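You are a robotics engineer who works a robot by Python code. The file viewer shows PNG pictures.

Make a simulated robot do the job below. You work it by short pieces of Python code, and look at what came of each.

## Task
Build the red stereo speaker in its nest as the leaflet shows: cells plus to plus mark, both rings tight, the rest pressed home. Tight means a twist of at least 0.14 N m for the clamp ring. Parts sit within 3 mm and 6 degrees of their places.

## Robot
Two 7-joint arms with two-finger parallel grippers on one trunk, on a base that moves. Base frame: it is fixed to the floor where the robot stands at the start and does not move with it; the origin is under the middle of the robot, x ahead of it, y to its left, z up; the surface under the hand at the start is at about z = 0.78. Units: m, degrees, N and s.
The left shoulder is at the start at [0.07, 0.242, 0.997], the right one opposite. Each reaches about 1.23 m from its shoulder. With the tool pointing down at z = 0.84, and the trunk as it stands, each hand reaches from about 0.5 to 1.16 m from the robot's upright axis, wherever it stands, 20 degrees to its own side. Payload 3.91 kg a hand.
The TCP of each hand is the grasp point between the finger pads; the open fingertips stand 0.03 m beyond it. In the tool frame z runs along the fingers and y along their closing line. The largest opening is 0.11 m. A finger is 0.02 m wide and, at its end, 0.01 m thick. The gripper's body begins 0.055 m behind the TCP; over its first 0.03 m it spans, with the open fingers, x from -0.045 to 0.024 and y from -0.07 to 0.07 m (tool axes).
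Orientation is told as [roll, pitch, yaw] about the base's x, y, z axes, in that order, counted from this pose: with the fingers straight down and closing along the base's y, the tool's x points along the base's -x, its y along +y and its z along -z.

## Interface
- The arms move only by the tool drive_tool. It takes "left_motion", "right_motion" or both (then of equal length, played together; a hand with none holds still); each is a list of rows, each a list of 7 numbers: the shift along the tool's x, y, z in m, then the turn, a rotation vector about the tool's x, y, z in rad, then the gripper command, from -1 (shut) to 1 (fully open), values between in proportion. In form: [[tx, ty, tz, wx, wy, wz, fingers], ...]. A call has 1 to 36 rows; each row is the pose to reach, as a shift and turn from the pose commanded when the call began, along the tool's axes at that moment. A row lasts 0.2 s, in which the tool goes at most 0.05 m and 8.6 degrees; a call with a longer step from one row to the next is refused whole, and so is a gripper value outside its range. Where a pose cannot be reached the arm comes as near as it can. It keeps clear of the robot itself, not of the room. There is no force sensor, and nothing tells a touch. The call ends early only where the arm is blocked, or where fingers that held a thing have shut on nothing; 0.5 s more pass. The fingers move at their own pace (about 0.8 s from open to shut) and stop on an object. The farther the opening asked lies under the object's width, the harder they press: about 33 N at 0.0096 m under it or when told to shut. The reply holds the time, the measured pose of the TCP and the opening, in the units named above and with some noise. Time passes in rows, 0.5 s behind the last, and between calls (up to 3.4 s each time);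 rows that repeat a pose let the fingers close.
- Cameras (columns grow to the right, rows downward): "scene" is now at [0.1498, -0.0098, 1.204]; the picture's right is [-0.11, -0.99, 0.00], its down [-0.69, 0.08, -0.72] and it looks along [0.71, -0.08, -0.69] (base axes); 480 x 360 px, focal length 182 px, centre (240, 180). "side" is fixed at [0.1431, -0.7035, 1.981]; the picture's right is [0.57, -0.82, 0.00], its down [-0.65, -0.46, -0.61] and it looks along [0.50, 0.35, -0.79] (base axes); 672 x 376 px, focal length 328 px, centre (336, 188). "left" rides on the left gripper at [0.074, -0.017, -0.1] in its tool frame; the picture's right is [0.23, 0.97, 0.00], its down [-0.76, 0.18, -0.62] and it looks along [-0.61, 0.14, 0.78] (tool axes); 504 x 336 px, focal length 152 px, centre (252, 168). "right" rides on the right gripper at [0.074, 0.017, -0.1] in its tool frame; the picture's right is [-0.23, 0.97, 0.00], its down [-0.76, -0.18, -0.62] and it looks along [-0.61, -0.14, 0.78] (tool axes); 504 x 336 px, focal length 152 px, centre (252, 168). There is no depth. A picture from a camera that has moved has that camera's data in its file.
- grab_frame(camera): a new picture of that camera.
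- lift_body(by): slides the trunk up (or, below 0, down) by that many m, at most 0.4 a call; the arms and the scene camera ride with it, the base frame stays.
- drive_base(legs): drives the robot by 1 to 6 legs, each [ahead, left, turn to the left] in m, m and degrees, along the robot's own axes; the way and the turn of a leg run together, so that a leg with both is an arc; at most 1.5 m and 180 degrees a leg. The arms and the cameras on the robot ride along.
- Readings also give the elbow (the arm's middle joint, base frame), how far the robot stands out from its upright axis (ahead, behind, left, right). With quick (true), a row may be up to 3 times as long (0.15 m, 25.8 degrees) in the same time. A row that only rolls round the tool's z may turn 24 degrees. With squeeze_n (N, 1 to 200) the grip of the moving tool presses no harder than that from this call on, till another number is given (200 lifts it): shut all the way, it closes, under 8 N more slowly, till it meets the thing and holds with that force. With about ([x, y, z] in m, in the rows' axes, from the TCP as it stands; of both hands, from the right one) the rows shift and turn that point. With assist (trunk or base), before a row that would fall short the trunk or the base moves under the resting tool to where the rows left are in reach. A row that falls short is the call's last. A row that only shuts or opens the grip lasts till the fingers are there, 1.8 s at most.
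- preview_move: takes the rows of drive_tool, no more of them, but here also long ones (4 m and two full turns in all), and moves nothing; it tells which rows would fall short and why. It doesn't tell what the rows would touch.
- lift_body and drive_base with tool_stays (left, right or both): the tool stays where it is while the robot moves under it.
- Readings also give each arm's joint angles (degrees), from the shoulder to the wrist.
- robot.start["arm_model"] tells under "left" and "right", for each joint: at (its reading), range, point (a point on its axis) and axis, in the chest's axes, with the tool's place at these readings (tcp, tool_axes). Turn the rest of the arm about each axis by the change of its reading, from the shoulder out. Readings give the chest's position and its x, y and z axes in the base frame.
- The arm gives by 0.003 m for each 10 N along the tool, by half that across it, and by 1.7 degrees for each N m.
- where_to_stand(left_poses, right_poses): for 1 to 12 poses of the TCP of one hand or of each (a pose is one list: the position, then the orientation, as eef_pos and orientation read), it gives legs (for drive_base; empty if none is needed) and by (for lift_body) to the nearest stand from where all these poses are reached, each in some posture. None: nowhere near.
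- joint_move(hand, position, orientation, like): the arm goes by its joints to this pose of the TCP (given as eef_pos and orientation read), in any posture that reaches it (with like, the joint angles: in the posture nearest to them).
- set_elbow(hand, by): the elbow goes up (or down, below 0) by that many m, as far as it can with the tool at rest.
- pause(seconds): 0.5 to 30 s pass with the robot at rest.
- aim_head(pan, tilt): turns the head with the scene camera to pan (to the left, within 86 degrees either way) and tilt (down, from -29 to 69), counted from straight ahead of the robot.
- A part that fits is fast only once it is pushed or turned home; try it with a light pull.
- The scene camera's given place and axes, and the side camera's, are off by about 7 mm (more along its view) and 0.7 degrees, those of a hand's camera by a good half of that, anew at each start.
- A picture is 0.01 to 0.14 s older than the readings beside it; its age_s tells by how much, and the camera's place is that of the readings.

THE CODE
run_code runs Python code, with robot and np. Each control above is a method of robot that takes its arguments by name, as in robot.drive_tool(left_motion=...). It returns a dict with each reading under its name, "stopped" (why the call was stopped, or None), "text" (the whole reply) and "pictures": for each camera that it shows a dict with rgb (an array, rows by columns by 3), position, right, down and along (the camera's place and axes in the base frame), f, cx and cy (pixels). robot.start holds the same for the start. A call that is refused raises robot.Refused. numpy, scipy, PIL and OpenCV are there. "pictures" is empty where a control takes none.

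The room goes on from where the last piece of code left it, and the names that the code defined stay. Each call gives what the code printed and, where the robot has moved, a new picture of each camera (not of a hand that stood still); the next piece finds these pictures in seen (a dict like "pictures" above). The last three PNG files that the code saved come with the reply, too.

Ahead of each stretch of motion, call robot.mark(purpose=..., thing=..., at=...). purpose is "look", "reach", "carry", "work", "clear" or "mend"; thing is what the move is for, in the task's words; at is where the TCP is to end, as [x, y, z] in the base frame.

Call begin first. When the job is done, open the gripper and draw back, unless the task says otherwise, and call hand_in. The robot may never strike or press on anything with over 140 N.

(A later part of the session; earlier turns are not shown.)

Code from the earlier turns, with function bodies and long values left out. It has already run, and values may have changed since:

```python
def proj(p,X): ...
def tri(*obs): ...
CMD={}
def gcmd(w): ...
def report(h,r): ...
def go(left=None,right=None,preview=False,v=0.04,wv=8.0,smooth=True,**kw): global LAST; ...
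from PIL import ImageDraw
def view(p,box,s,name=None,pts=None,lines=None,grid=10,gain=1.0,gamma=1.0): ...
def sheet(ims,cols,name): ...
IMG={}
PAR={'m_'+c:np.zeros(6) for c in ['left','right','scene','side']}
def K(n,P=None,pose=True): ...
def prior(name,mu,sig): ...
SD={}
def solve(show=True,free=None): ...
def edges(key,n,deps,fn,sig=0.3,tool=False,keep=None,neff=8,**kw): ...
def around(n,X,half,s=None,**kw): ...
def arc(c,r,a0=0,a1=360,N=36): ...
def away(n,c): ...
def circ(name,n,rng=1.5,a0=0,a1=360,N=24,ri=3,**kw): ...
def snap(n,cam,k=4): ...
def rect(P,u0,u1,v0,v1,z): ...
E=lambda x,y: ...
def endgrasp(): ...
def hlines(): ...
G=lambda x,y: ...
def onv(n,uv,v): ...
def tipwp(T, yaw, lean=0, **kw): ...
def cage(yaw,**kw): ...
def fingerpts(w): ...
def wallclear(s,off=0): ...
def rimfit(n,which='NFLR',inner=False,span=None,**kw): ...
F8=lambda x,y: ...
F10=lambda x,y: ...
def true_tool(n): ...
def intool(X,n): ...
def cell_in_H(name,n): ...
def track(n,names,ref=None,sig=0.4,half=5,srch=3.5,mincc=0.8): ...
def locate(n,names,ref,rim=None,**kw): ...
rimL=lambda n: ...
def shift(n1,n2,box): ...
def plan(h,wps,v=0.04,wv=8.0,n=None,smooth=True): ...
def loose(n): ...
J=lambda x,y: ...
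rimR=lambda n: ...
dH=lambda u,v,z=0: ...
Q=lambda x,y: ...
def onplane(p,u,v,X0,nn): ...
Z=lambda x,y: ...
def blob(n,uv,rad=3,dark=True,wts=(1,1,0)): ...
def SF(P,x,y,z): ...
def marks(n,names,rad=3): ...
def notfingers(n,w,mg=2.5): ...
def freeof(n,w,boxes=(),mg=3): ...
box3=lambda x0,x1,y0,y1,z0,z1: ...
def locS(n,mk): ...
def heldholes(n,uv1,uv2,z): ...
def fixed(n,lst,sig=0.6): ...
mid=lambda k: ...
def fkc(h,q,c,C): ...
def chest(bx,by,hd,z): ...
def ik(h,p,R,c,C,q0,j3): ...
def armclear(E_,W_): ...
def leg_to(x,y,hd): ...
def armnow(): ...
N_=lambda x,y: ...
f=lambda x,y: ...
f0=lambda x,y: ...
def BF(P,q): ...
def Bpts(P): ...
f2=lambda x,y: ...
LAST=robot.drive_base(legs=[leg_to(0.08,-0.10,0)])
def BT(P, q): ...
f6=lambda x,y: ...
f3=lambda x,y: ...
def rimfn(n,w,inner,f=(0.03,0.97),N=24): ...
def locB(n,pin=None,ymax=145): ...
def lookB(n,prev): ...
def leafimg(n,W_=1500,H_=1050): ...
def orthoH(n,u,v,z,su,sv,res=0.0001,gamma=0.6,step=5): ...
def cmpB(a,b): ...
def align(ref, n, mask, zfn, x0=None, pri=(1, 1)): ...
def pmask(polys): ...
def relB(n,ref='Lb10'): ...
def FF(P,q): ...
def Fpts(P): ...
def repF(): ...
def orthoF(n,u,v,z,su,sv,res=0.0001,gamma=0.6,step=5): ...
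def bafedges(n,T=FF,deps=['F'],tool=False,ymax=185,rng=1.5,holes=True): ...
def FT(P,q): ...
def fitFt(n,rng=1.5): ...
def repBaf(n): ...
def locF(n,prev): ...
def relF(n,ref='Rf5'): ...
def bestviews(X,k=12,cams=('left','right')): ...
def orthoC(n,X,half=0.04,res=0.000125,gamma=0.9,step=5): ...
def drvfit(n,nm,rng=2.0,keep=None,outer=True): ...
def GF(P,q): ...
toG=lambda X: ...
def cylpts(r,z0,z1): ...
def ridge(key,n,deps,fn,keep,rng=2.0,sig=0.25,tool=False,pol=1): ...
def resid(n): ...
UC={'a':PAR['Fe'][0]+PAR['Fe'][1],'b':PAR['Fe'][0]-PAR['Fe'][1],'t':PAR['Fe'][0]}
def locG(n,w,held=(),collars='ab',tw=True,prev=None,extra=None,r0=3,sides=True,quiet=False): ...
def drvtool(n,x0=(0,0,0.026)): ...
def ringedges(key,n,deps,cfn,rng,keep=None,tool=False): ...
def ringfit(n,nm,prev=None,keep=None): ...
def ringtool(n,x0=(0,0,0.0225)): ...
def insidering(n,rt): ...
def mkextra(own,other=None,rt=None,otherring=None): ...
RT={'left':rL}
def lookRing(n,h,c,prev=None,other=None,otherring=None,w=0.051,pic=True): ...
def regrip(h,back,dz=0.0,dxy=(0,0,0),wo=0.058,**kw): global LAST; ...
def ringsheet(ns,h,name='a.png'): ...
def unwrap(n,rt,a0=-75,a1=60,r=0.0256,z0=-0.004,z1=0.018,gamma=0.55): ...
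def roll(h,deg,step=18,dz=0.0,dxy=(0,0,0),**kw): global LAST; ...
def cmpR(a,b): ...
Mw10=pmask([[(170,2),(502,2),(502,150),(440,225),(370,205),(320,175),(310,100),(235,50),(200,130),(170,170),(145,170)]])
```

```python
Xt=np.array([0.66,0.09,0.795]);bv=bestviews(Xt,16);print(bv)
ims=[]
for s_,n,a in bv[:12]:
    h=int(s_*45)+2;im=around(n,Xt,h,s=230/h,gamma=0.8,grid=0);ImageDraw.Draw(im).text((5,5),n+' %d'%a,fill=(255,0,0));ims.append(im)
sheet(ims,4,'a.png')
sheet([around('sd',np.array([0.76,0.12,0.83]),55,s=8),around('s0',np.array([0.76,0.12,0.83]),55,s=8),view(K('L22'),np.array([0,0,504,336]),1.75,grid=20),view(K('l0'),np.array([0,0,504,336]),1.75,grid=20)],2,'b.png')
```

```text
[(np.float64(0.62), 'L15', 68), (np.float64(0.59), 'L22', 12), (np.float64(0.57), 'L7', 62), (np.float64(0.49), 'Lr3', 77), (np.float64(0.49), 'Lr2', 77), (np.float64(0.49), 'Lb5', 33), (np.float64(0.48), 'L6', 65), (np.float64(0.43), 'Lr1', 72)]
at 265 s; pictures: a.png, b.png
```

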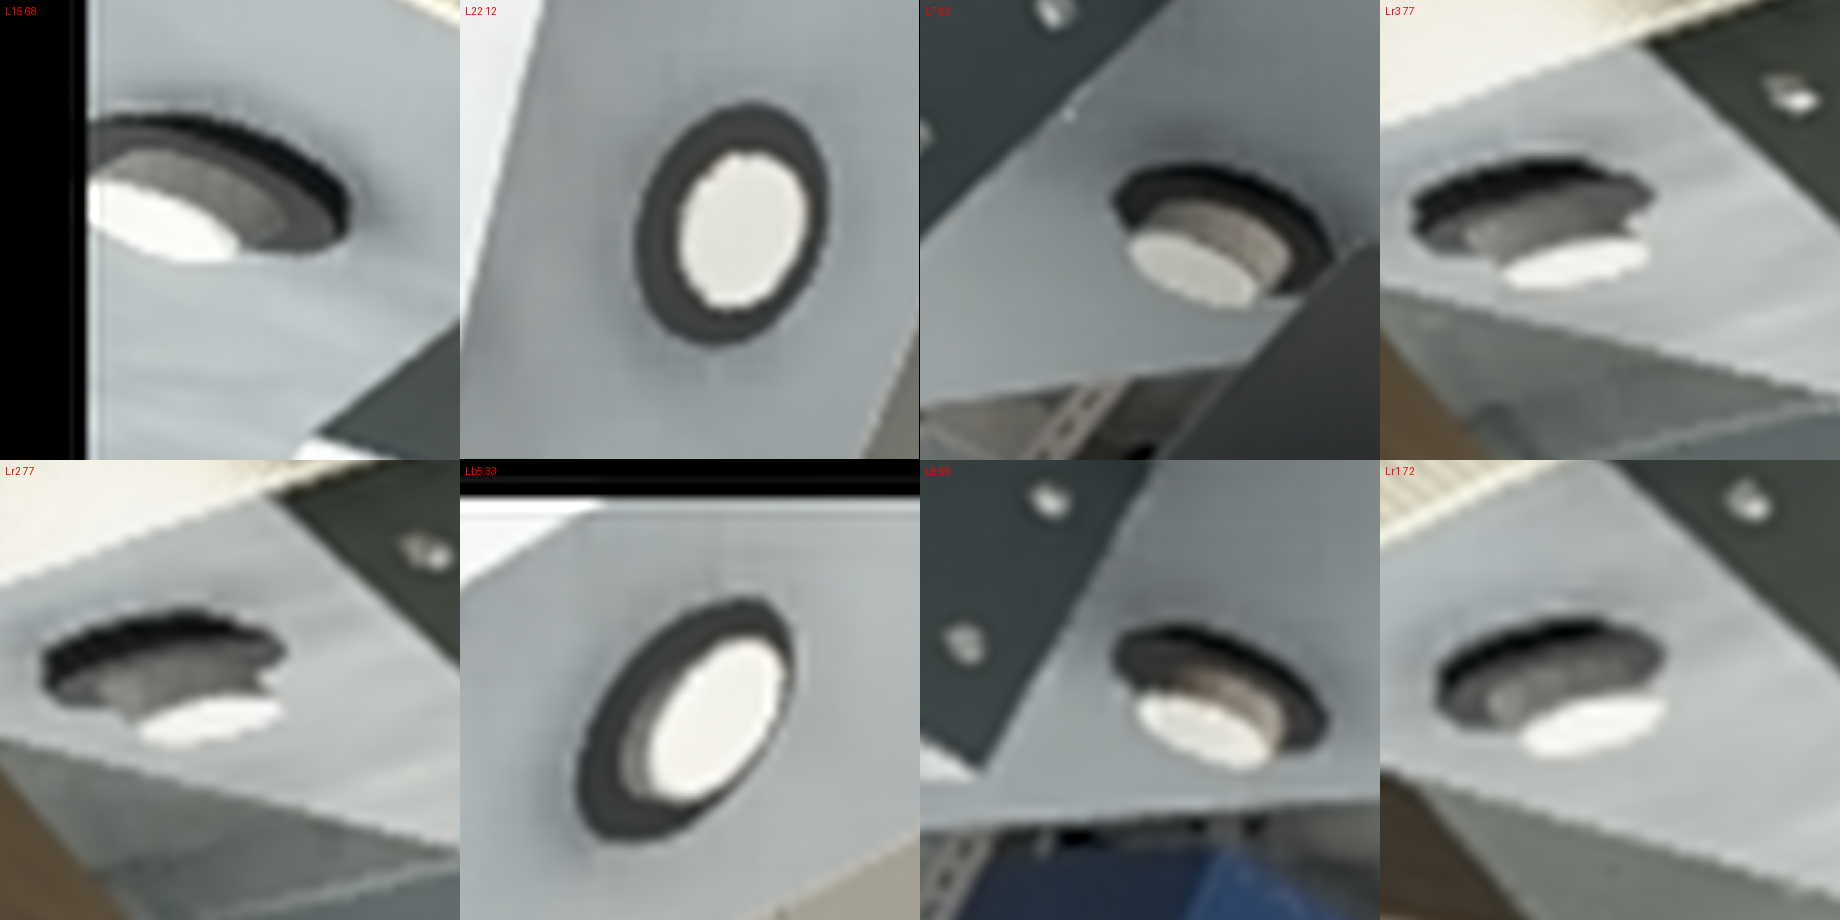

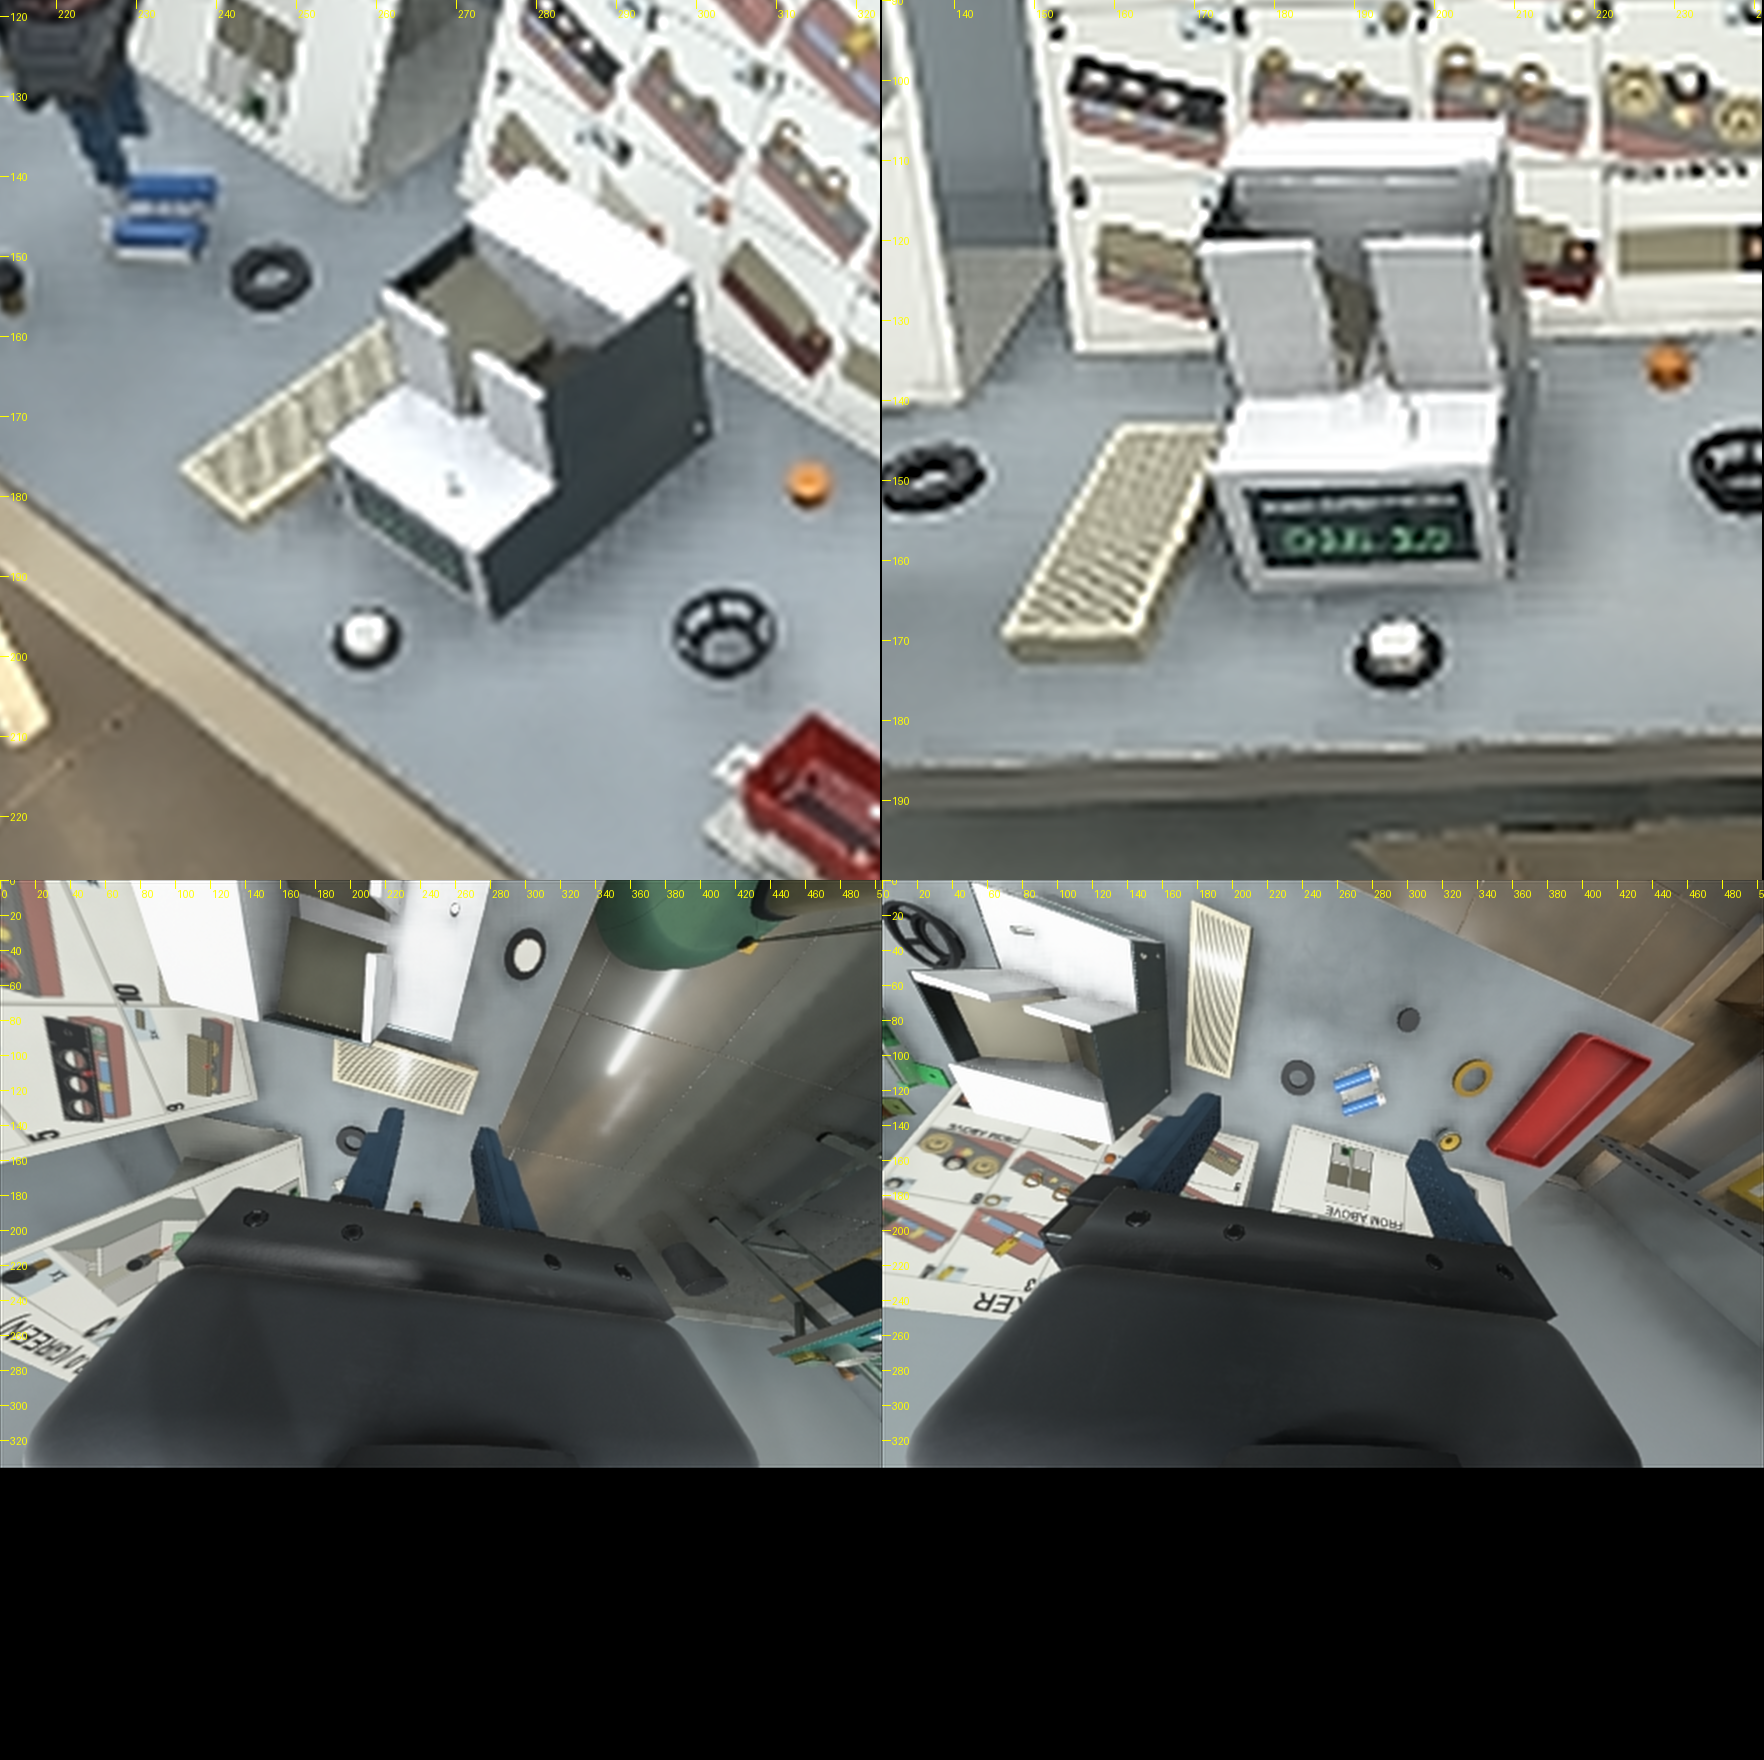

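```python
obs={}
for n in ('L22','Lb5','L7','L6','Lr1','Lr3'):
    uv=proj(K(n),np.array([0.657,0.09,0.801]));obs[n]=blob(n,uv,12,dark=False,wts=(2,0,-1.4))
X,r_=tri(*[(K(n),*uv) for n,uv in obs.items() if n in('L22','Lb5','L7','L6')]);print(X,r_*1000)
PAR['tw']=np.r_[X,0.0125]
for it in range(3):
    for n in ('L22','Lb5','L7','L6','Lr1','Lr3','L15'): circ('tw',n,rng=2,wts=(1,0,0),pol=1)
    solve(False,free=['tw'])
print(PAR['tw'],SD['tw'])
sheet([orthoC(n,PAR['tw'],0.06,0.0002) for n in ('L22','Lb5','L7','L6','L15','Lr1')],3,'a.png')
```

```text
[0.6496 0.0871 0.7957] [0.9527 1.4498 0.1563 1.409 ]
[0.6506 0.0881 0.797  0.0121] [0.0001 0.0001 0.0001 0.0001]
at 265 s; pictures: a.png
```

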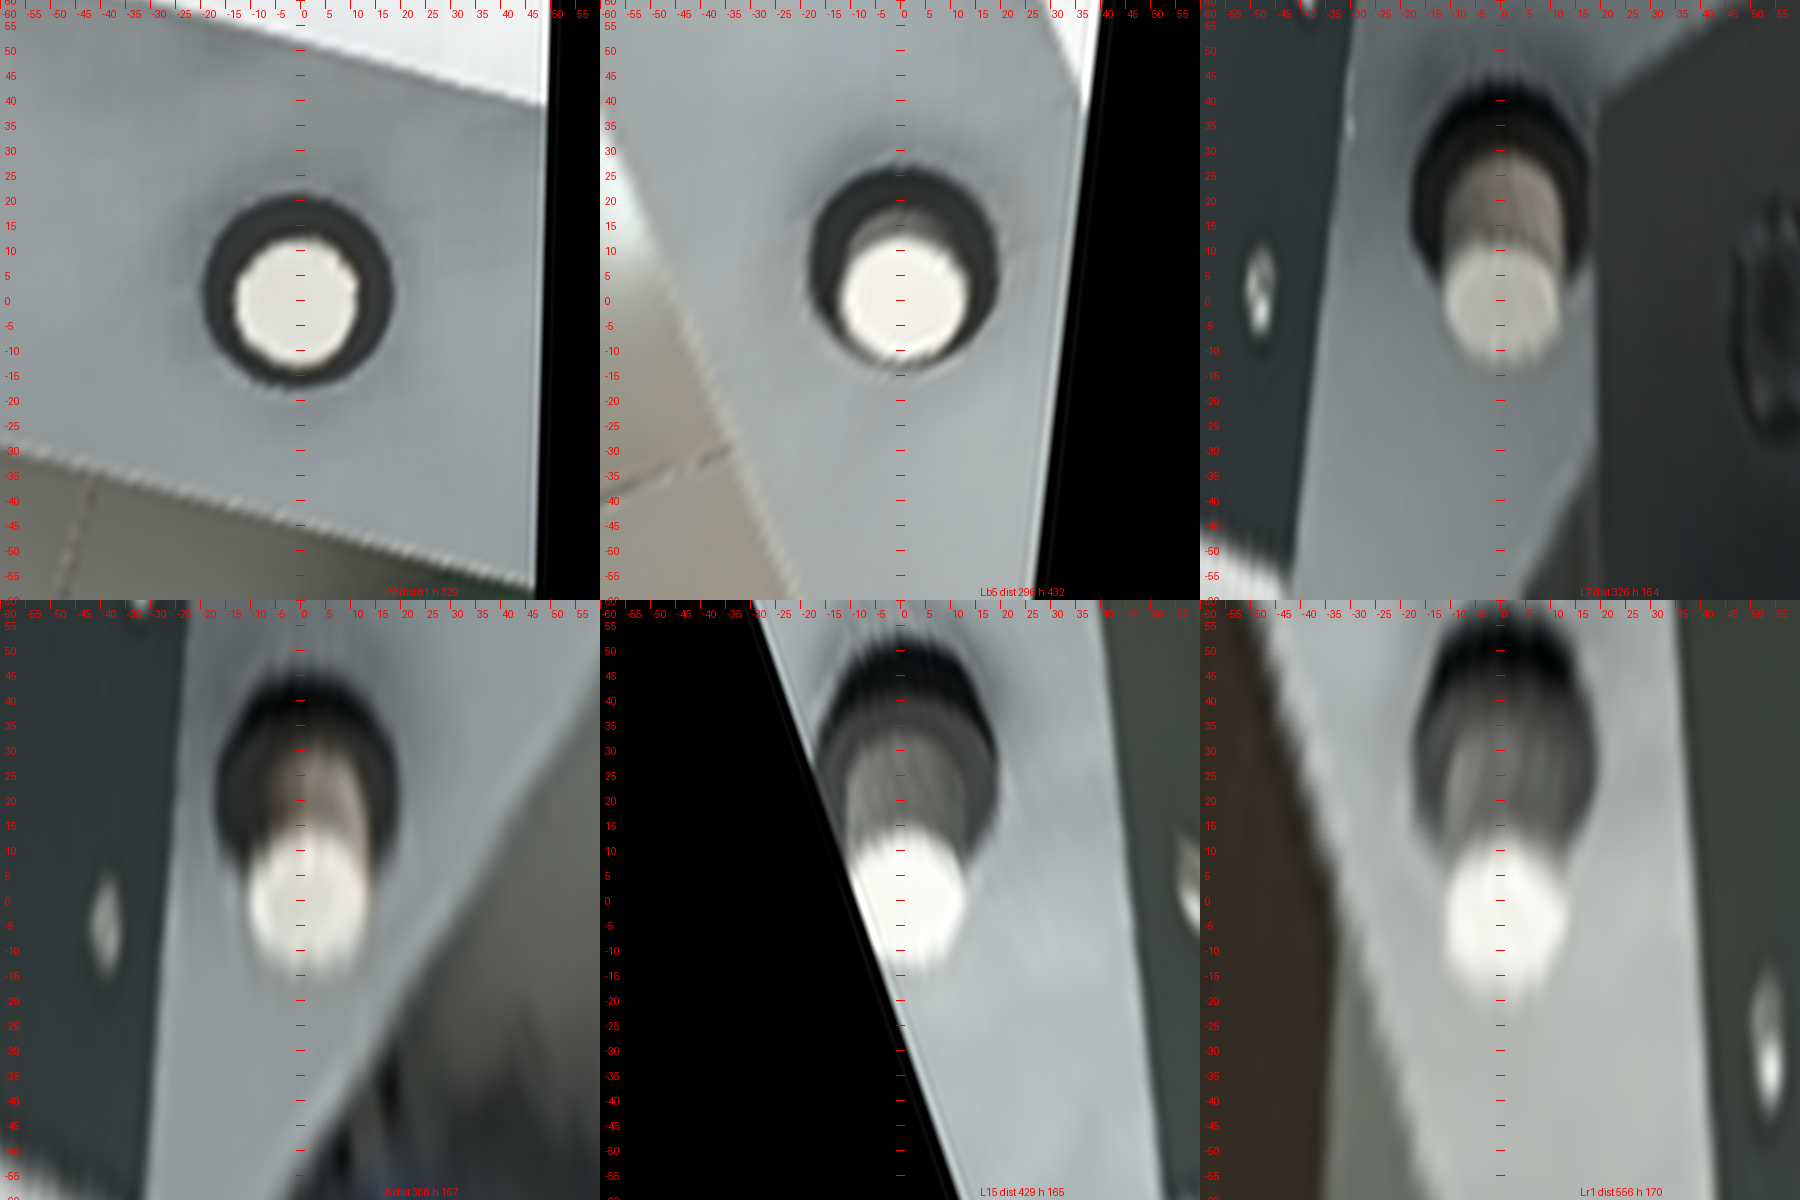

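```python
T=GF(PAR,(UC['a'],0,0.051))
robot.mark(purpose='carry',thing='clamp ring',at=[float(T[0]),float(T[1]),0.882])
CMD['left']['w']=0.051
WL=[dict(w=0.062,t=1),dict(t=1.5),dict(d=[0,0,0.025],v=0.012),dict(p=[0.655,0.05,0.905],yaw=-12,w=0.045,v=0.03),dict(p=[PAR['tw'][0],PAR['tw'][1],0.866],yaw=-4,w=0.04,v=0.02),dict(t=4)]
WR=[dict(d=[-0.002,0.002,0.03],v=0.012),dict(p=[0.775,-0.70,0.905],yaw=-20,v=0.035),dict(p=T+[0.003,-0.02,0.02],yaw=44,v=0.035),dict(p=T+[0,0,0.008],yaw=45,v=0.02),dict(p=T,v=0.01)]
go(left=WL,right=WR,preview=True);go(left=WL,right=WR,squeeze_n=200)
snap('Lt1','left',8);snap('Rr4','right',8)
view(K('Rr4'),np.array([150,30,400,200]),5.5,'b.png',gamma=0.75,lines=[GF(PAR,arc((UC['b'],0,0.014),r,0,359.9,60)[:,0]) for r in PAR['Rr']]+[rect(PAR,-.107,.107,-.03,.03,.0481)])
o=lookRing('Rr4','right','a')
```

```text
24 rows: every row is in reach
left tcp [0.652  0.0889 0.8654] err mm [ 1.4  0.8 -0.6] read err [ 0.8 -0.8 -2. ] rot err [-0.08  0.13  0.13] yaw -4.0 w 0.0411 
   q [77.5, 43.7, -123.5, 112.5, -119.0, 56.3, -101.7] elbow [0.5535, 0.4834, 1.3519] t 270.4
right tcp [ 0.6946 -0.3052  0.8963] err mm [0.1 1.2 1.7] read err [0.4 0.  0.8] rot err [-0.08  0.15  0.21] yaw 45.0 w 0.051 
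   q [59.4, 47.4, -94.2, 109.0, -119.6, 72.1, -159.6] elbow [0.4615, -0.7223, 1.2581] t 270.4
Rr4 e [-0.3 -1.  -0.9] [-0.04 -0.06  0.25] +- [0.36 0.36 0.3 ] {'G_dca': (0.3, 0.34), 'G_dsa': (0.26, 0.45), 'G_e1': (0.08, 0.2), 'G_tw': (-0.37, 0.41), 'G_s1': (0.48, 0.2)}
   tcp G [31.48 -0.25 51.82] true-cmd [-0.42 -0.25  0.82]
   ring top - collar [-0.01 -0.83 29.79] tilt [-0.1   0.28] yaw err 0.46
at 270 s; pictures: scene, right, left, side, b.png, a.png
```

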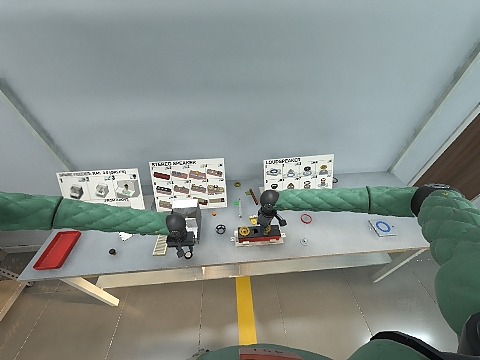

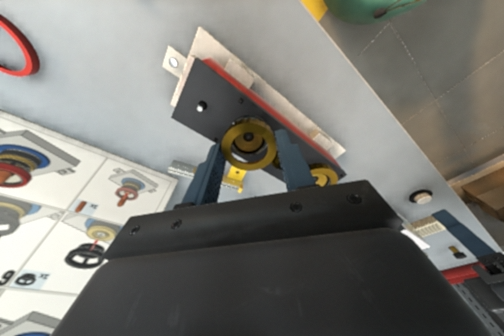

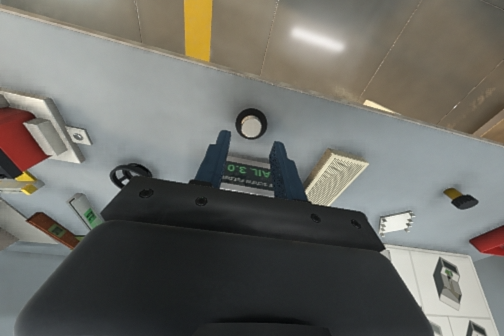

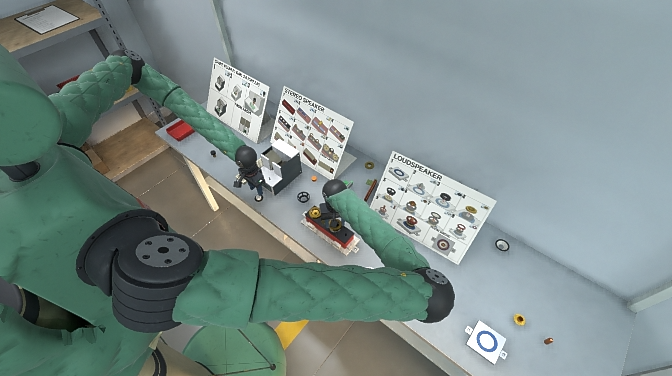

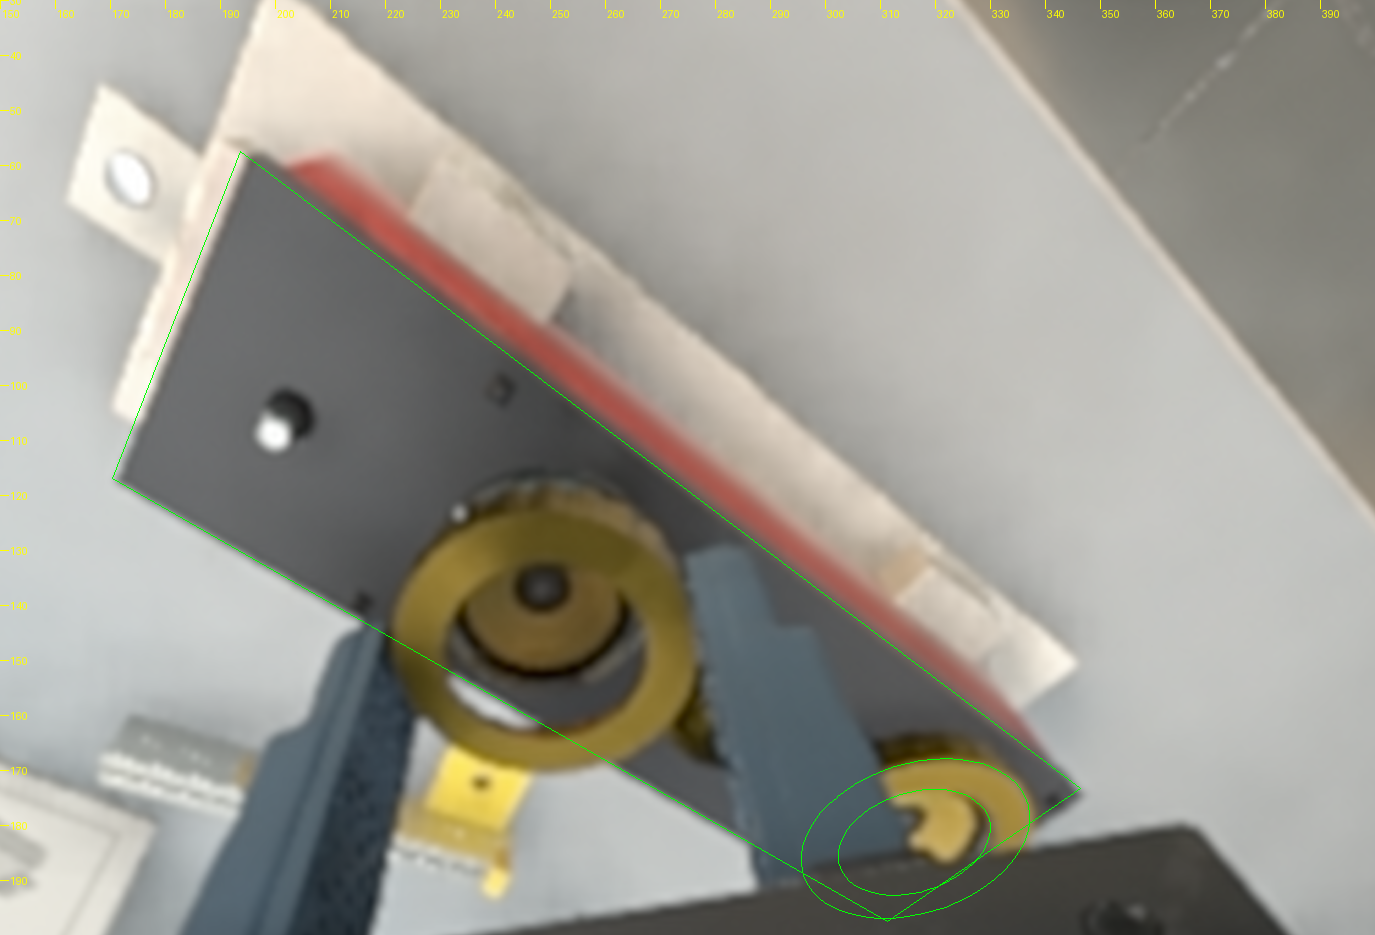

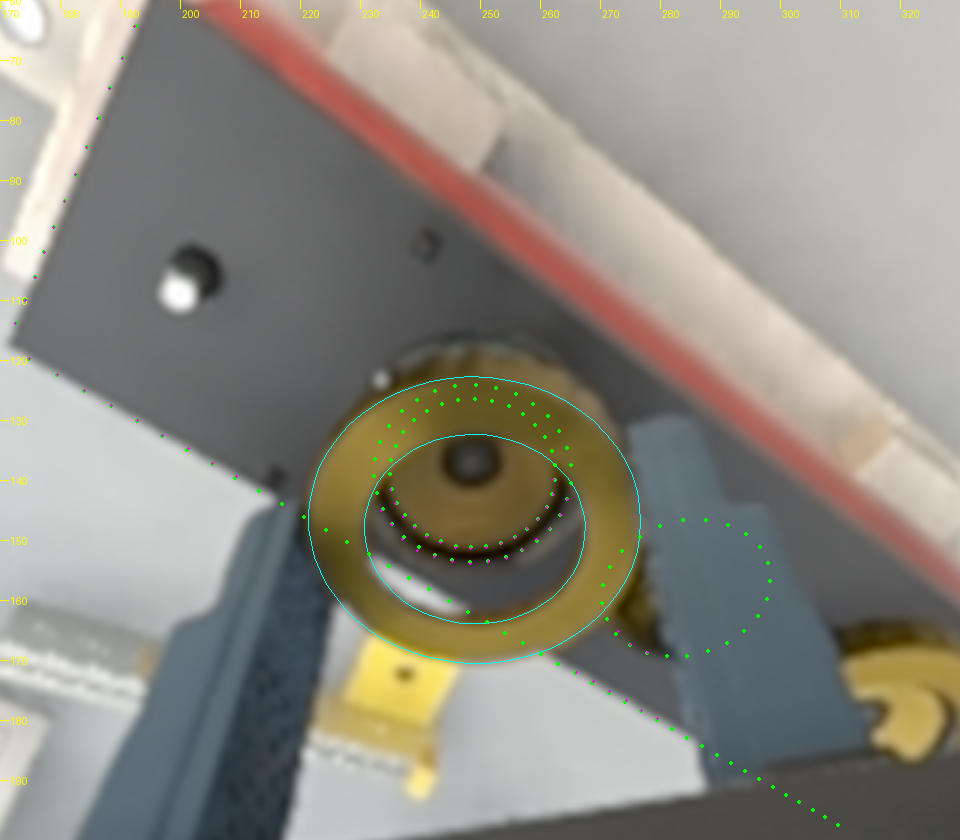

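```python
PAR['Td']=np.array([0.0195,0.0092]);prior('Td',PAR['Td'],[.001,.001])
def twedges(key,n,deps,cfn,rng,keep=None,tool=False):
    s=-1 if tool else 1;a=(180 if tool else away(n,cfn(PAR)))
    edges(key+'_w',n,deps,lambda P:arc(cfn(P),P['tw'][3],0,360,24),wts=(.3,.6,.1),pol=s,rng=rng,keep=keep,tool=tool)
    edges(key+'_f',n,deps+['Td'],lambda P:arc(cfn(P)-[0,0,s*P['Td'][1]],P['Td'][0],a-100,a+100,20),wts=(.3,.6,.1),pol=-s,rng=rng,keep=keep,tool=tool)
def twfit(n,prev=None,w=0.04):
    loose(n)
    if prev: PAR['e_'+n]=PAR['e_'+prev].copy()
    kp=freeof(n,w,(),mg=1)
    for it in range(3): twedges('tw',n,['tw'],lambda P:P['tw'][:3],[2.5,1.5,1.2][it],kp);solve(False,free=['e_'+n,'Td'])
    off=true_tool(n)[0]-CMD['left']['p'];print(n,'e',np.round(PAR['e_'+n][:3]*1000,1),'off',np.round(off*1000,1),'top in tool',np.round(intool(PAR['tw'],n)*1000,2),PAR['Td']*1000,resid(n));return off
offL=twfit('Lt1');T=np.r_[PAR['tw'][:2]-offL[:2],0.821]
go(right=[dict(d=dH(0,0.0006,-0.004),v=0.003),dict(d=[0,0,-0.0075],v=0.003)],left=[dict(p=T+[0,0,0.012],v=0.012),dict(p=T,v=0.006,w=0.036)])
o=lookRing('Rr5','right','a','Rr4')
snap('Lt2','left',8);twfit('Lt2','Lt1',0.036);around('Lt2',PAR['tw'][:3],45,s=8,name='b.png',gamma=0.7)
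```

```text
Lt1 e [-0.8 -0.6 -0.5] off [ 0.5  0.2 -1.1] top in tool [ 0.36 -0.14 67.91] [19.7147  8.5852] {'tw_w': (0.02, 0.72), 'tw_f': (0.01, 0.22)}
left tcp [0.6511 0.0876 0.8201] err mm [ 1.  -0.2 -0.9] read err [ 0.4 -0.1  0.1] rot err [-0.14 -0.11  0.07] yaw -4.0 w 0.0352 
   q [74.4, 41.8, -124.3, 108.6, -121.3, 53.5, -101.3] elbow [0.5573, 0.4747, 1.3279] t 273.0
right tcp [ 0.6961 -0.3056  0.8845] err mm [1.  0.9 1.4] read err [1.3 0.4 0.7] rot err [-0.11  0.07  0.18] yaw 45.0 w 0.051 
   q [58.9, 46.9, -94.4, 108.0, -120.0, 71.5, -159.7] elbow [0.4606, -0.7185, 1.2523] t 273.0
Rr5 e [-1.6 -0.4 -0.6] [-0.   -0.01 -0.06] +- [0.33 0.36 0.28] {'G_dca': (0.16, 0.35), 'G_dsa': (-0.02, 0.27), 'G_e1': (0.02, 0.22), 'G_tw': (-0.1, 0.54), 'G_s1': (0.19, 0.18)}
   tcp G [31.5   0.02 40.37] true-cmd [-0.4  -0.58  0.87]
   ring top - collar [ 0.   -0.54 18.34] tilt [-0.06  0.29] yaw err 0.12
Lt2 e [-0.6  0.4  0.3] off [ 0.4  0.2 -0.6] top in tool [-0.08  0.08 23.43] [19.5971  7.9346] {'tw_w': (-0.18, 0.61), 'tw_f': (0.17, 0.35)}
at 273 s; pictures: scene, right, left, side, a.png, b.png
```

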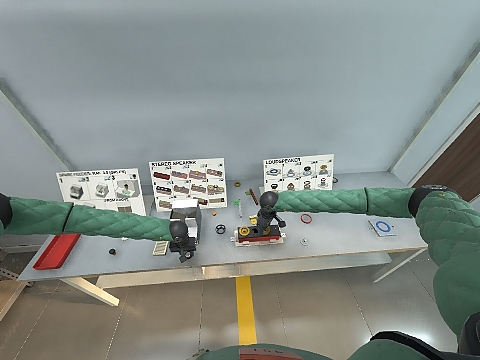

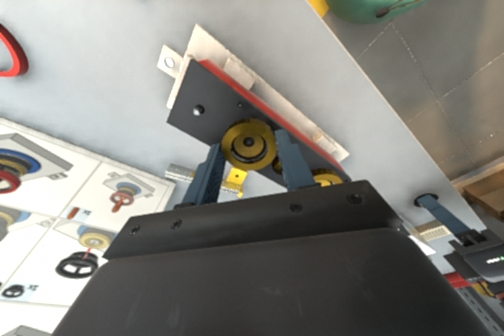

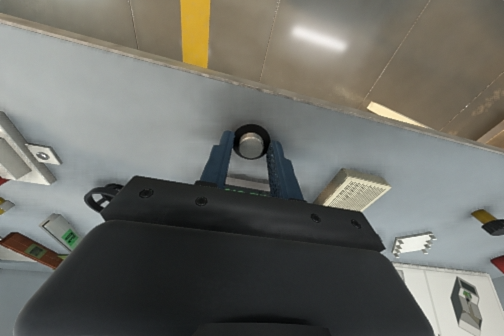

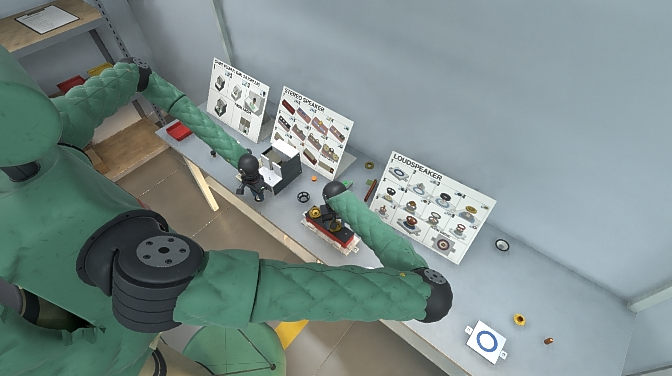

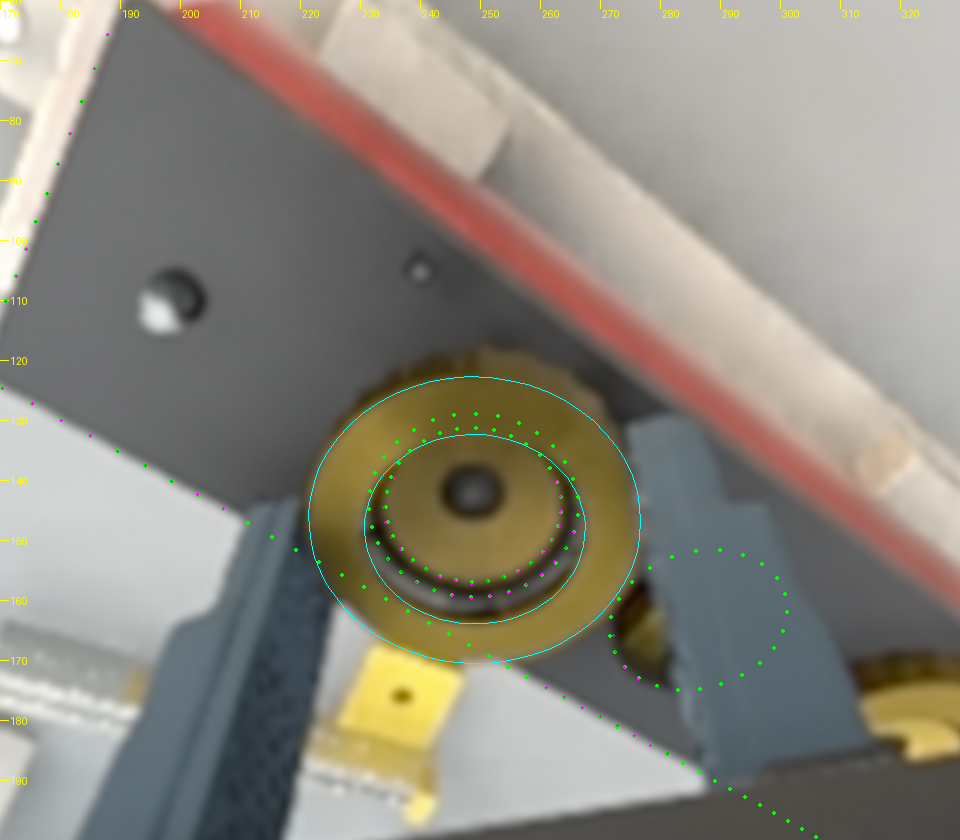

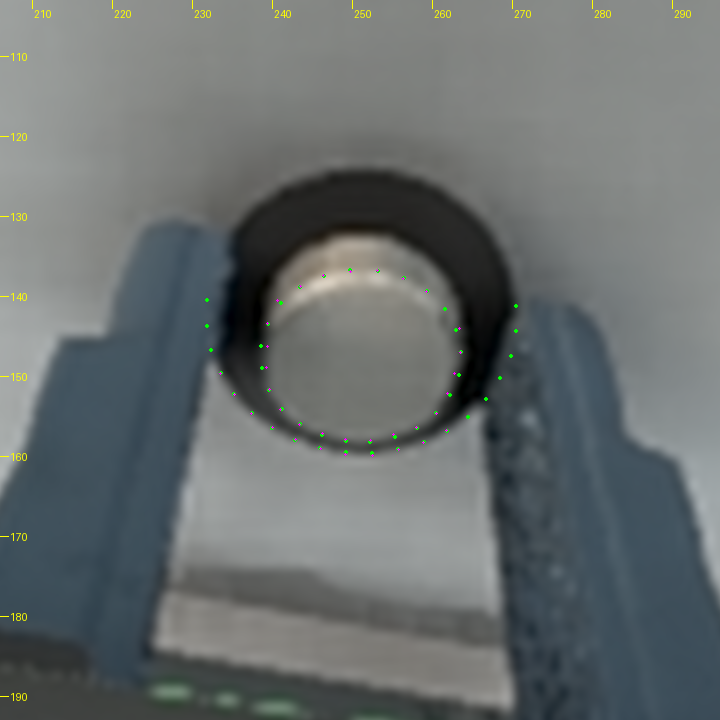

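```python
import inspect
o=lookRing('Rr6','right','a',prev='Rr5',other=None)
snap('Lt3','left',4)
from PIL import Image
Image.fromarray(np.clip(IMG['Lt3'] if isinstance(IMG['Lt3'],np.ndarray) else IMG['Lt3']['rgb'],0,255).astype(np.uint8)).resize((1512,1008),Image.BICUBIC).save('b.png')
print(LAST['text'])
```

```text
Rr6 e [-1.6 -0.4 -0.6] [-0.   -0.01 -0.05] +- [0.33 0.36 0.28] {'G_dca': (0.16, 0.35), 'G_dsa': (-0.03, 0.25), 'G_e1': (0.02, 0.19), 'G_tw': (-0.05, 0.52), 'G_s1': (0.19, 0.19)}
   tcp G [31.5   0.02 40.37] true-cmd [-0.4  -0.58  0.87]
   ring top - collar [ 0.   -0.54 18.33] tilt [-0.06  0.29] yaw err 0.13
time_s: 273.0
left_eef_pos: [0.6505, 0.0878, 0.8211]
left_orientation: [0.0, -0.1, -3.9]
left_width: 0.0352
left_joint angles: [74.4, 41.8, -124.3, 108.6, -121.3, 53.5, -101.3]
left_elbow: [0.5573, 0.4747, 1.3279]
right_eef_pos: [0.6964, -0.3061, 0.8838]
right_orientation: [0.3, -0.1, 45.1]
right_width: 0.051
right_joint angles: [58.9, 46.9, -94.4, 108.0, -120.0, 71.5, -159.7]
right_elbow: [0.4606, -0.7185, 1.2523]
left joints allow a turn about the tool's z of: [80.0, -330.0]
right joints allow a turn about the tool's z of: [360.0, -10.0]
trunk travel left (down, up): [-0.905, 0.035]
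robot x, y, heading: [0.0659, -0.095, -1.8]
stands out: [0.691, 0.27, 0.676, 0.696]
chest position: [0.0822, -0.0955, 1.4593]
chest axes: [[0.9996, -0.0265, -0.0089], [0.0265, 0.9996, 0.0003], [0.0089, -0.0005, 1.0]]
head pan, tilt: [-6.5, 43.4]
at 273 s; pictures: a.png, b.png
```

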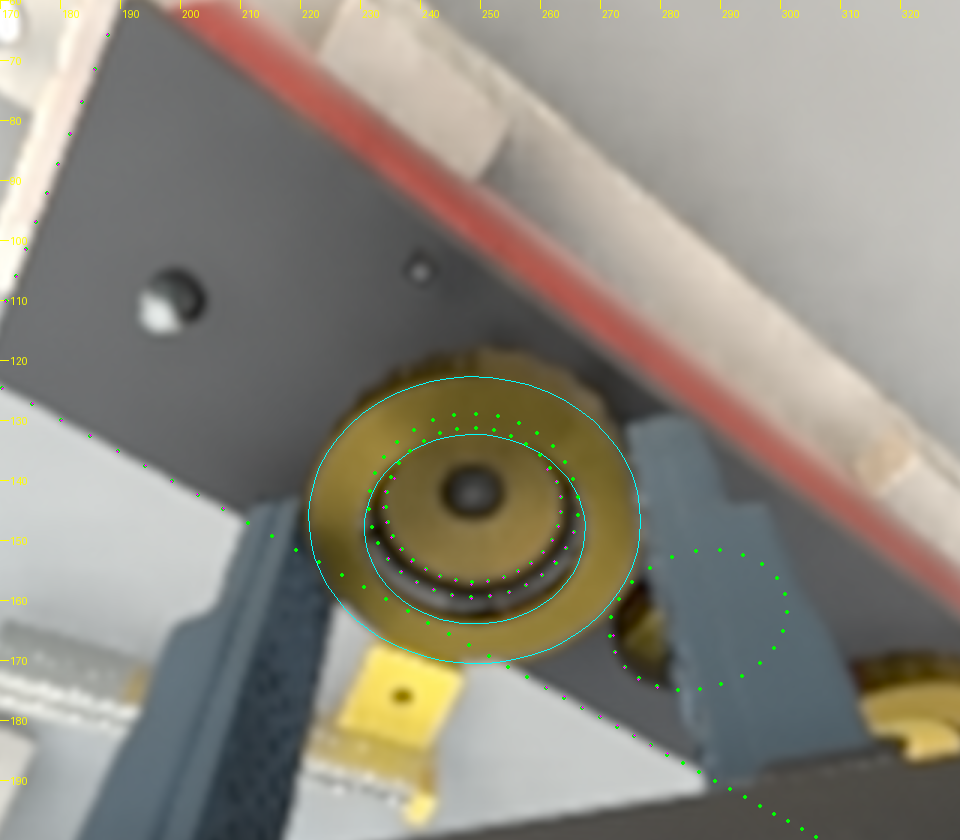

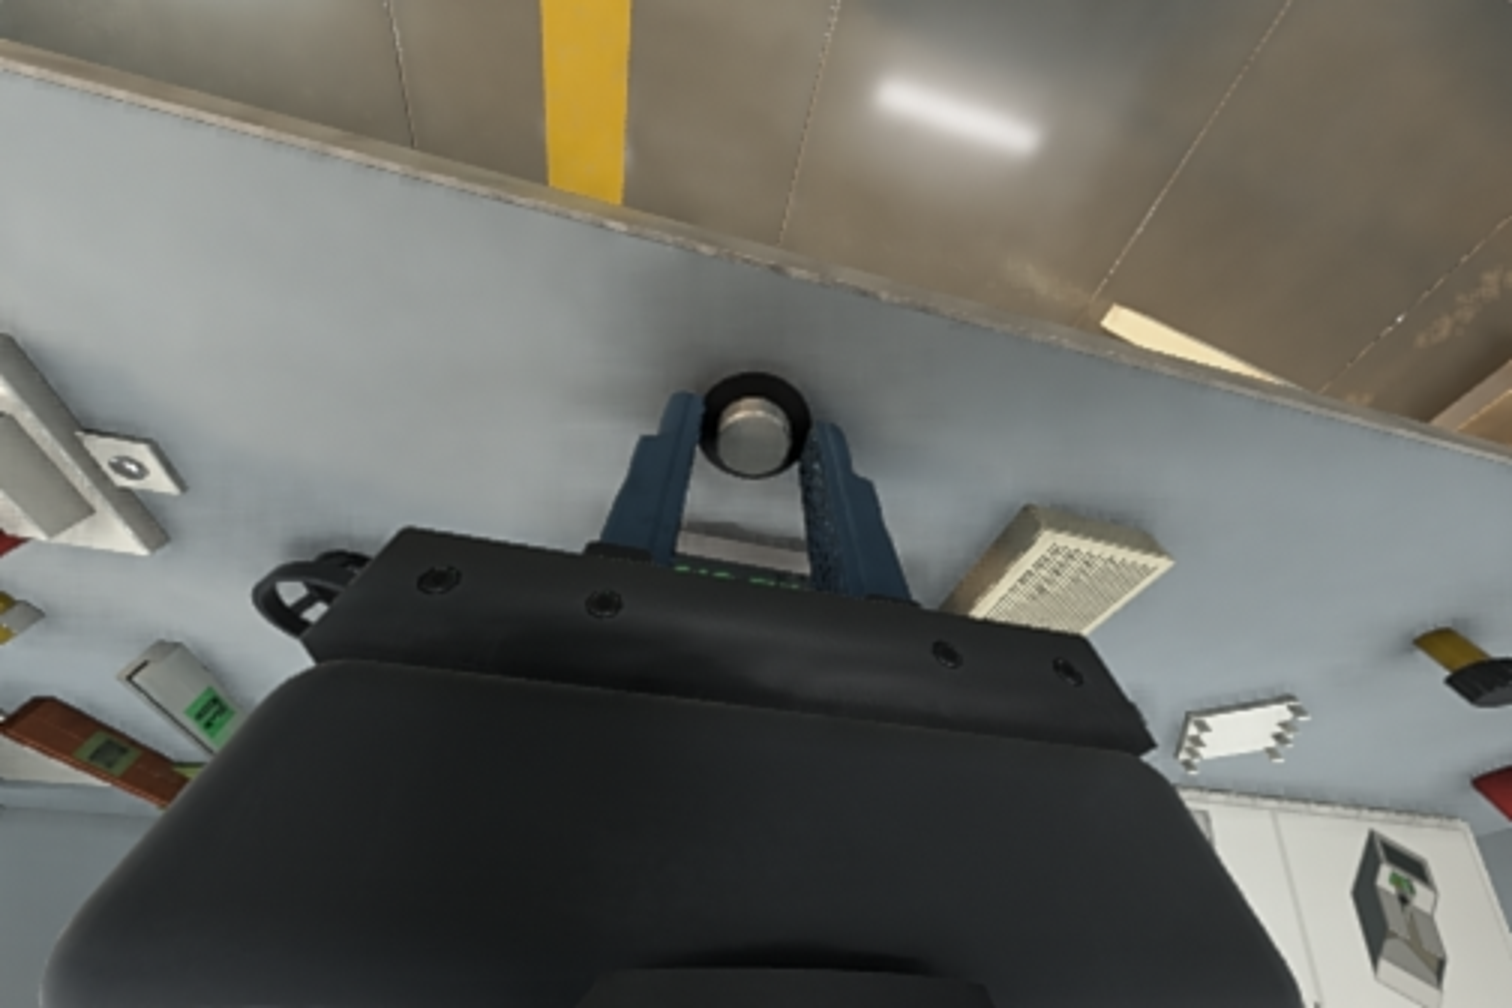

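```python
pR=CMD['right']['p']+dH(0,0.0005,-0.0037)
robot.mark(purpose='carry',thing='clamp ring (right)',at=[float(x) for x in pR])
def rowsd(h,ds,ws):
    c=CMD[h];return [[*map(float,c['R'].T@np.array(d,float)),0,0,0,gcmd(w)] for d,w in zip(ds,ws)]
dR=[dH(0,0.0005,-0.0005),dH(0,0.0005,-0.002),dH(0,0.0005,-0.0037)]
dL=[(0,0,-0.0005)]*3
r=robot.drive_tool(left_motion=rowsd('left',dL,[0,0,0]),right_motion=rowsd('right',dR,[0,0,0]));LAST=r
CMD['right']['p']=pR;CMD['left']['p']=CMD['left']['p']+dL[0];CMD['left']['w']=0.0
print(r['stopped']);report('left',r);report('right',r)
o=lookRing('Rr7','right','a',prev='Rr6',other=None)
```

```text
None
left tcp [0.6515 0.0889 0.8194] err mm [ 1.5  1.  -1.1] read err [ 1.1  0.6 -1.3] rot err [-0.23 -0.01  0.06] yaw -4.0 w 0.0222 
   q [74.4, 41.8, -124.3, 108.4, -121.0, 53.4, -101.5] elbow [0.5573, 0.4747, 1.3279] t 274.4
right tcp [ 0.6966 -0.3049  0.8835] err mm [1.  1.7 4.1] read err [-1.1  0.1  3.5] rot err [-0.09  0.17  0.09] yaw 45.0 w 0.051 
   q [58.8, 46.8, -94.5, 107.6, -119.9, 71.4, -159.9] elbow [0.4587, -0.7166, 1.2542] t 274.4
Rr7 e [-2.2 -1.3 -0.7] [-0.05 -0.01 -0.05] +- [0.34 0.35 0.28] {'G_dca': (0.25, 0.34), 'G_dsa': (-0.0, 0.19), 'G_e1': (-0.01, 0.19), 'G_tw': (-0.06, 0.65), 'G_s1': (0.23, 0.19)}
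   tcp G [31.82 -0.13 39.18] true-cmd [-0.08 -1.23  3.38]
   ring top - collar [ 0.33 -0.73 17.14] tilt [-0.16  0.26] yaw err 0.04
at 274 s; pictures: scene, left, side, a.png
```

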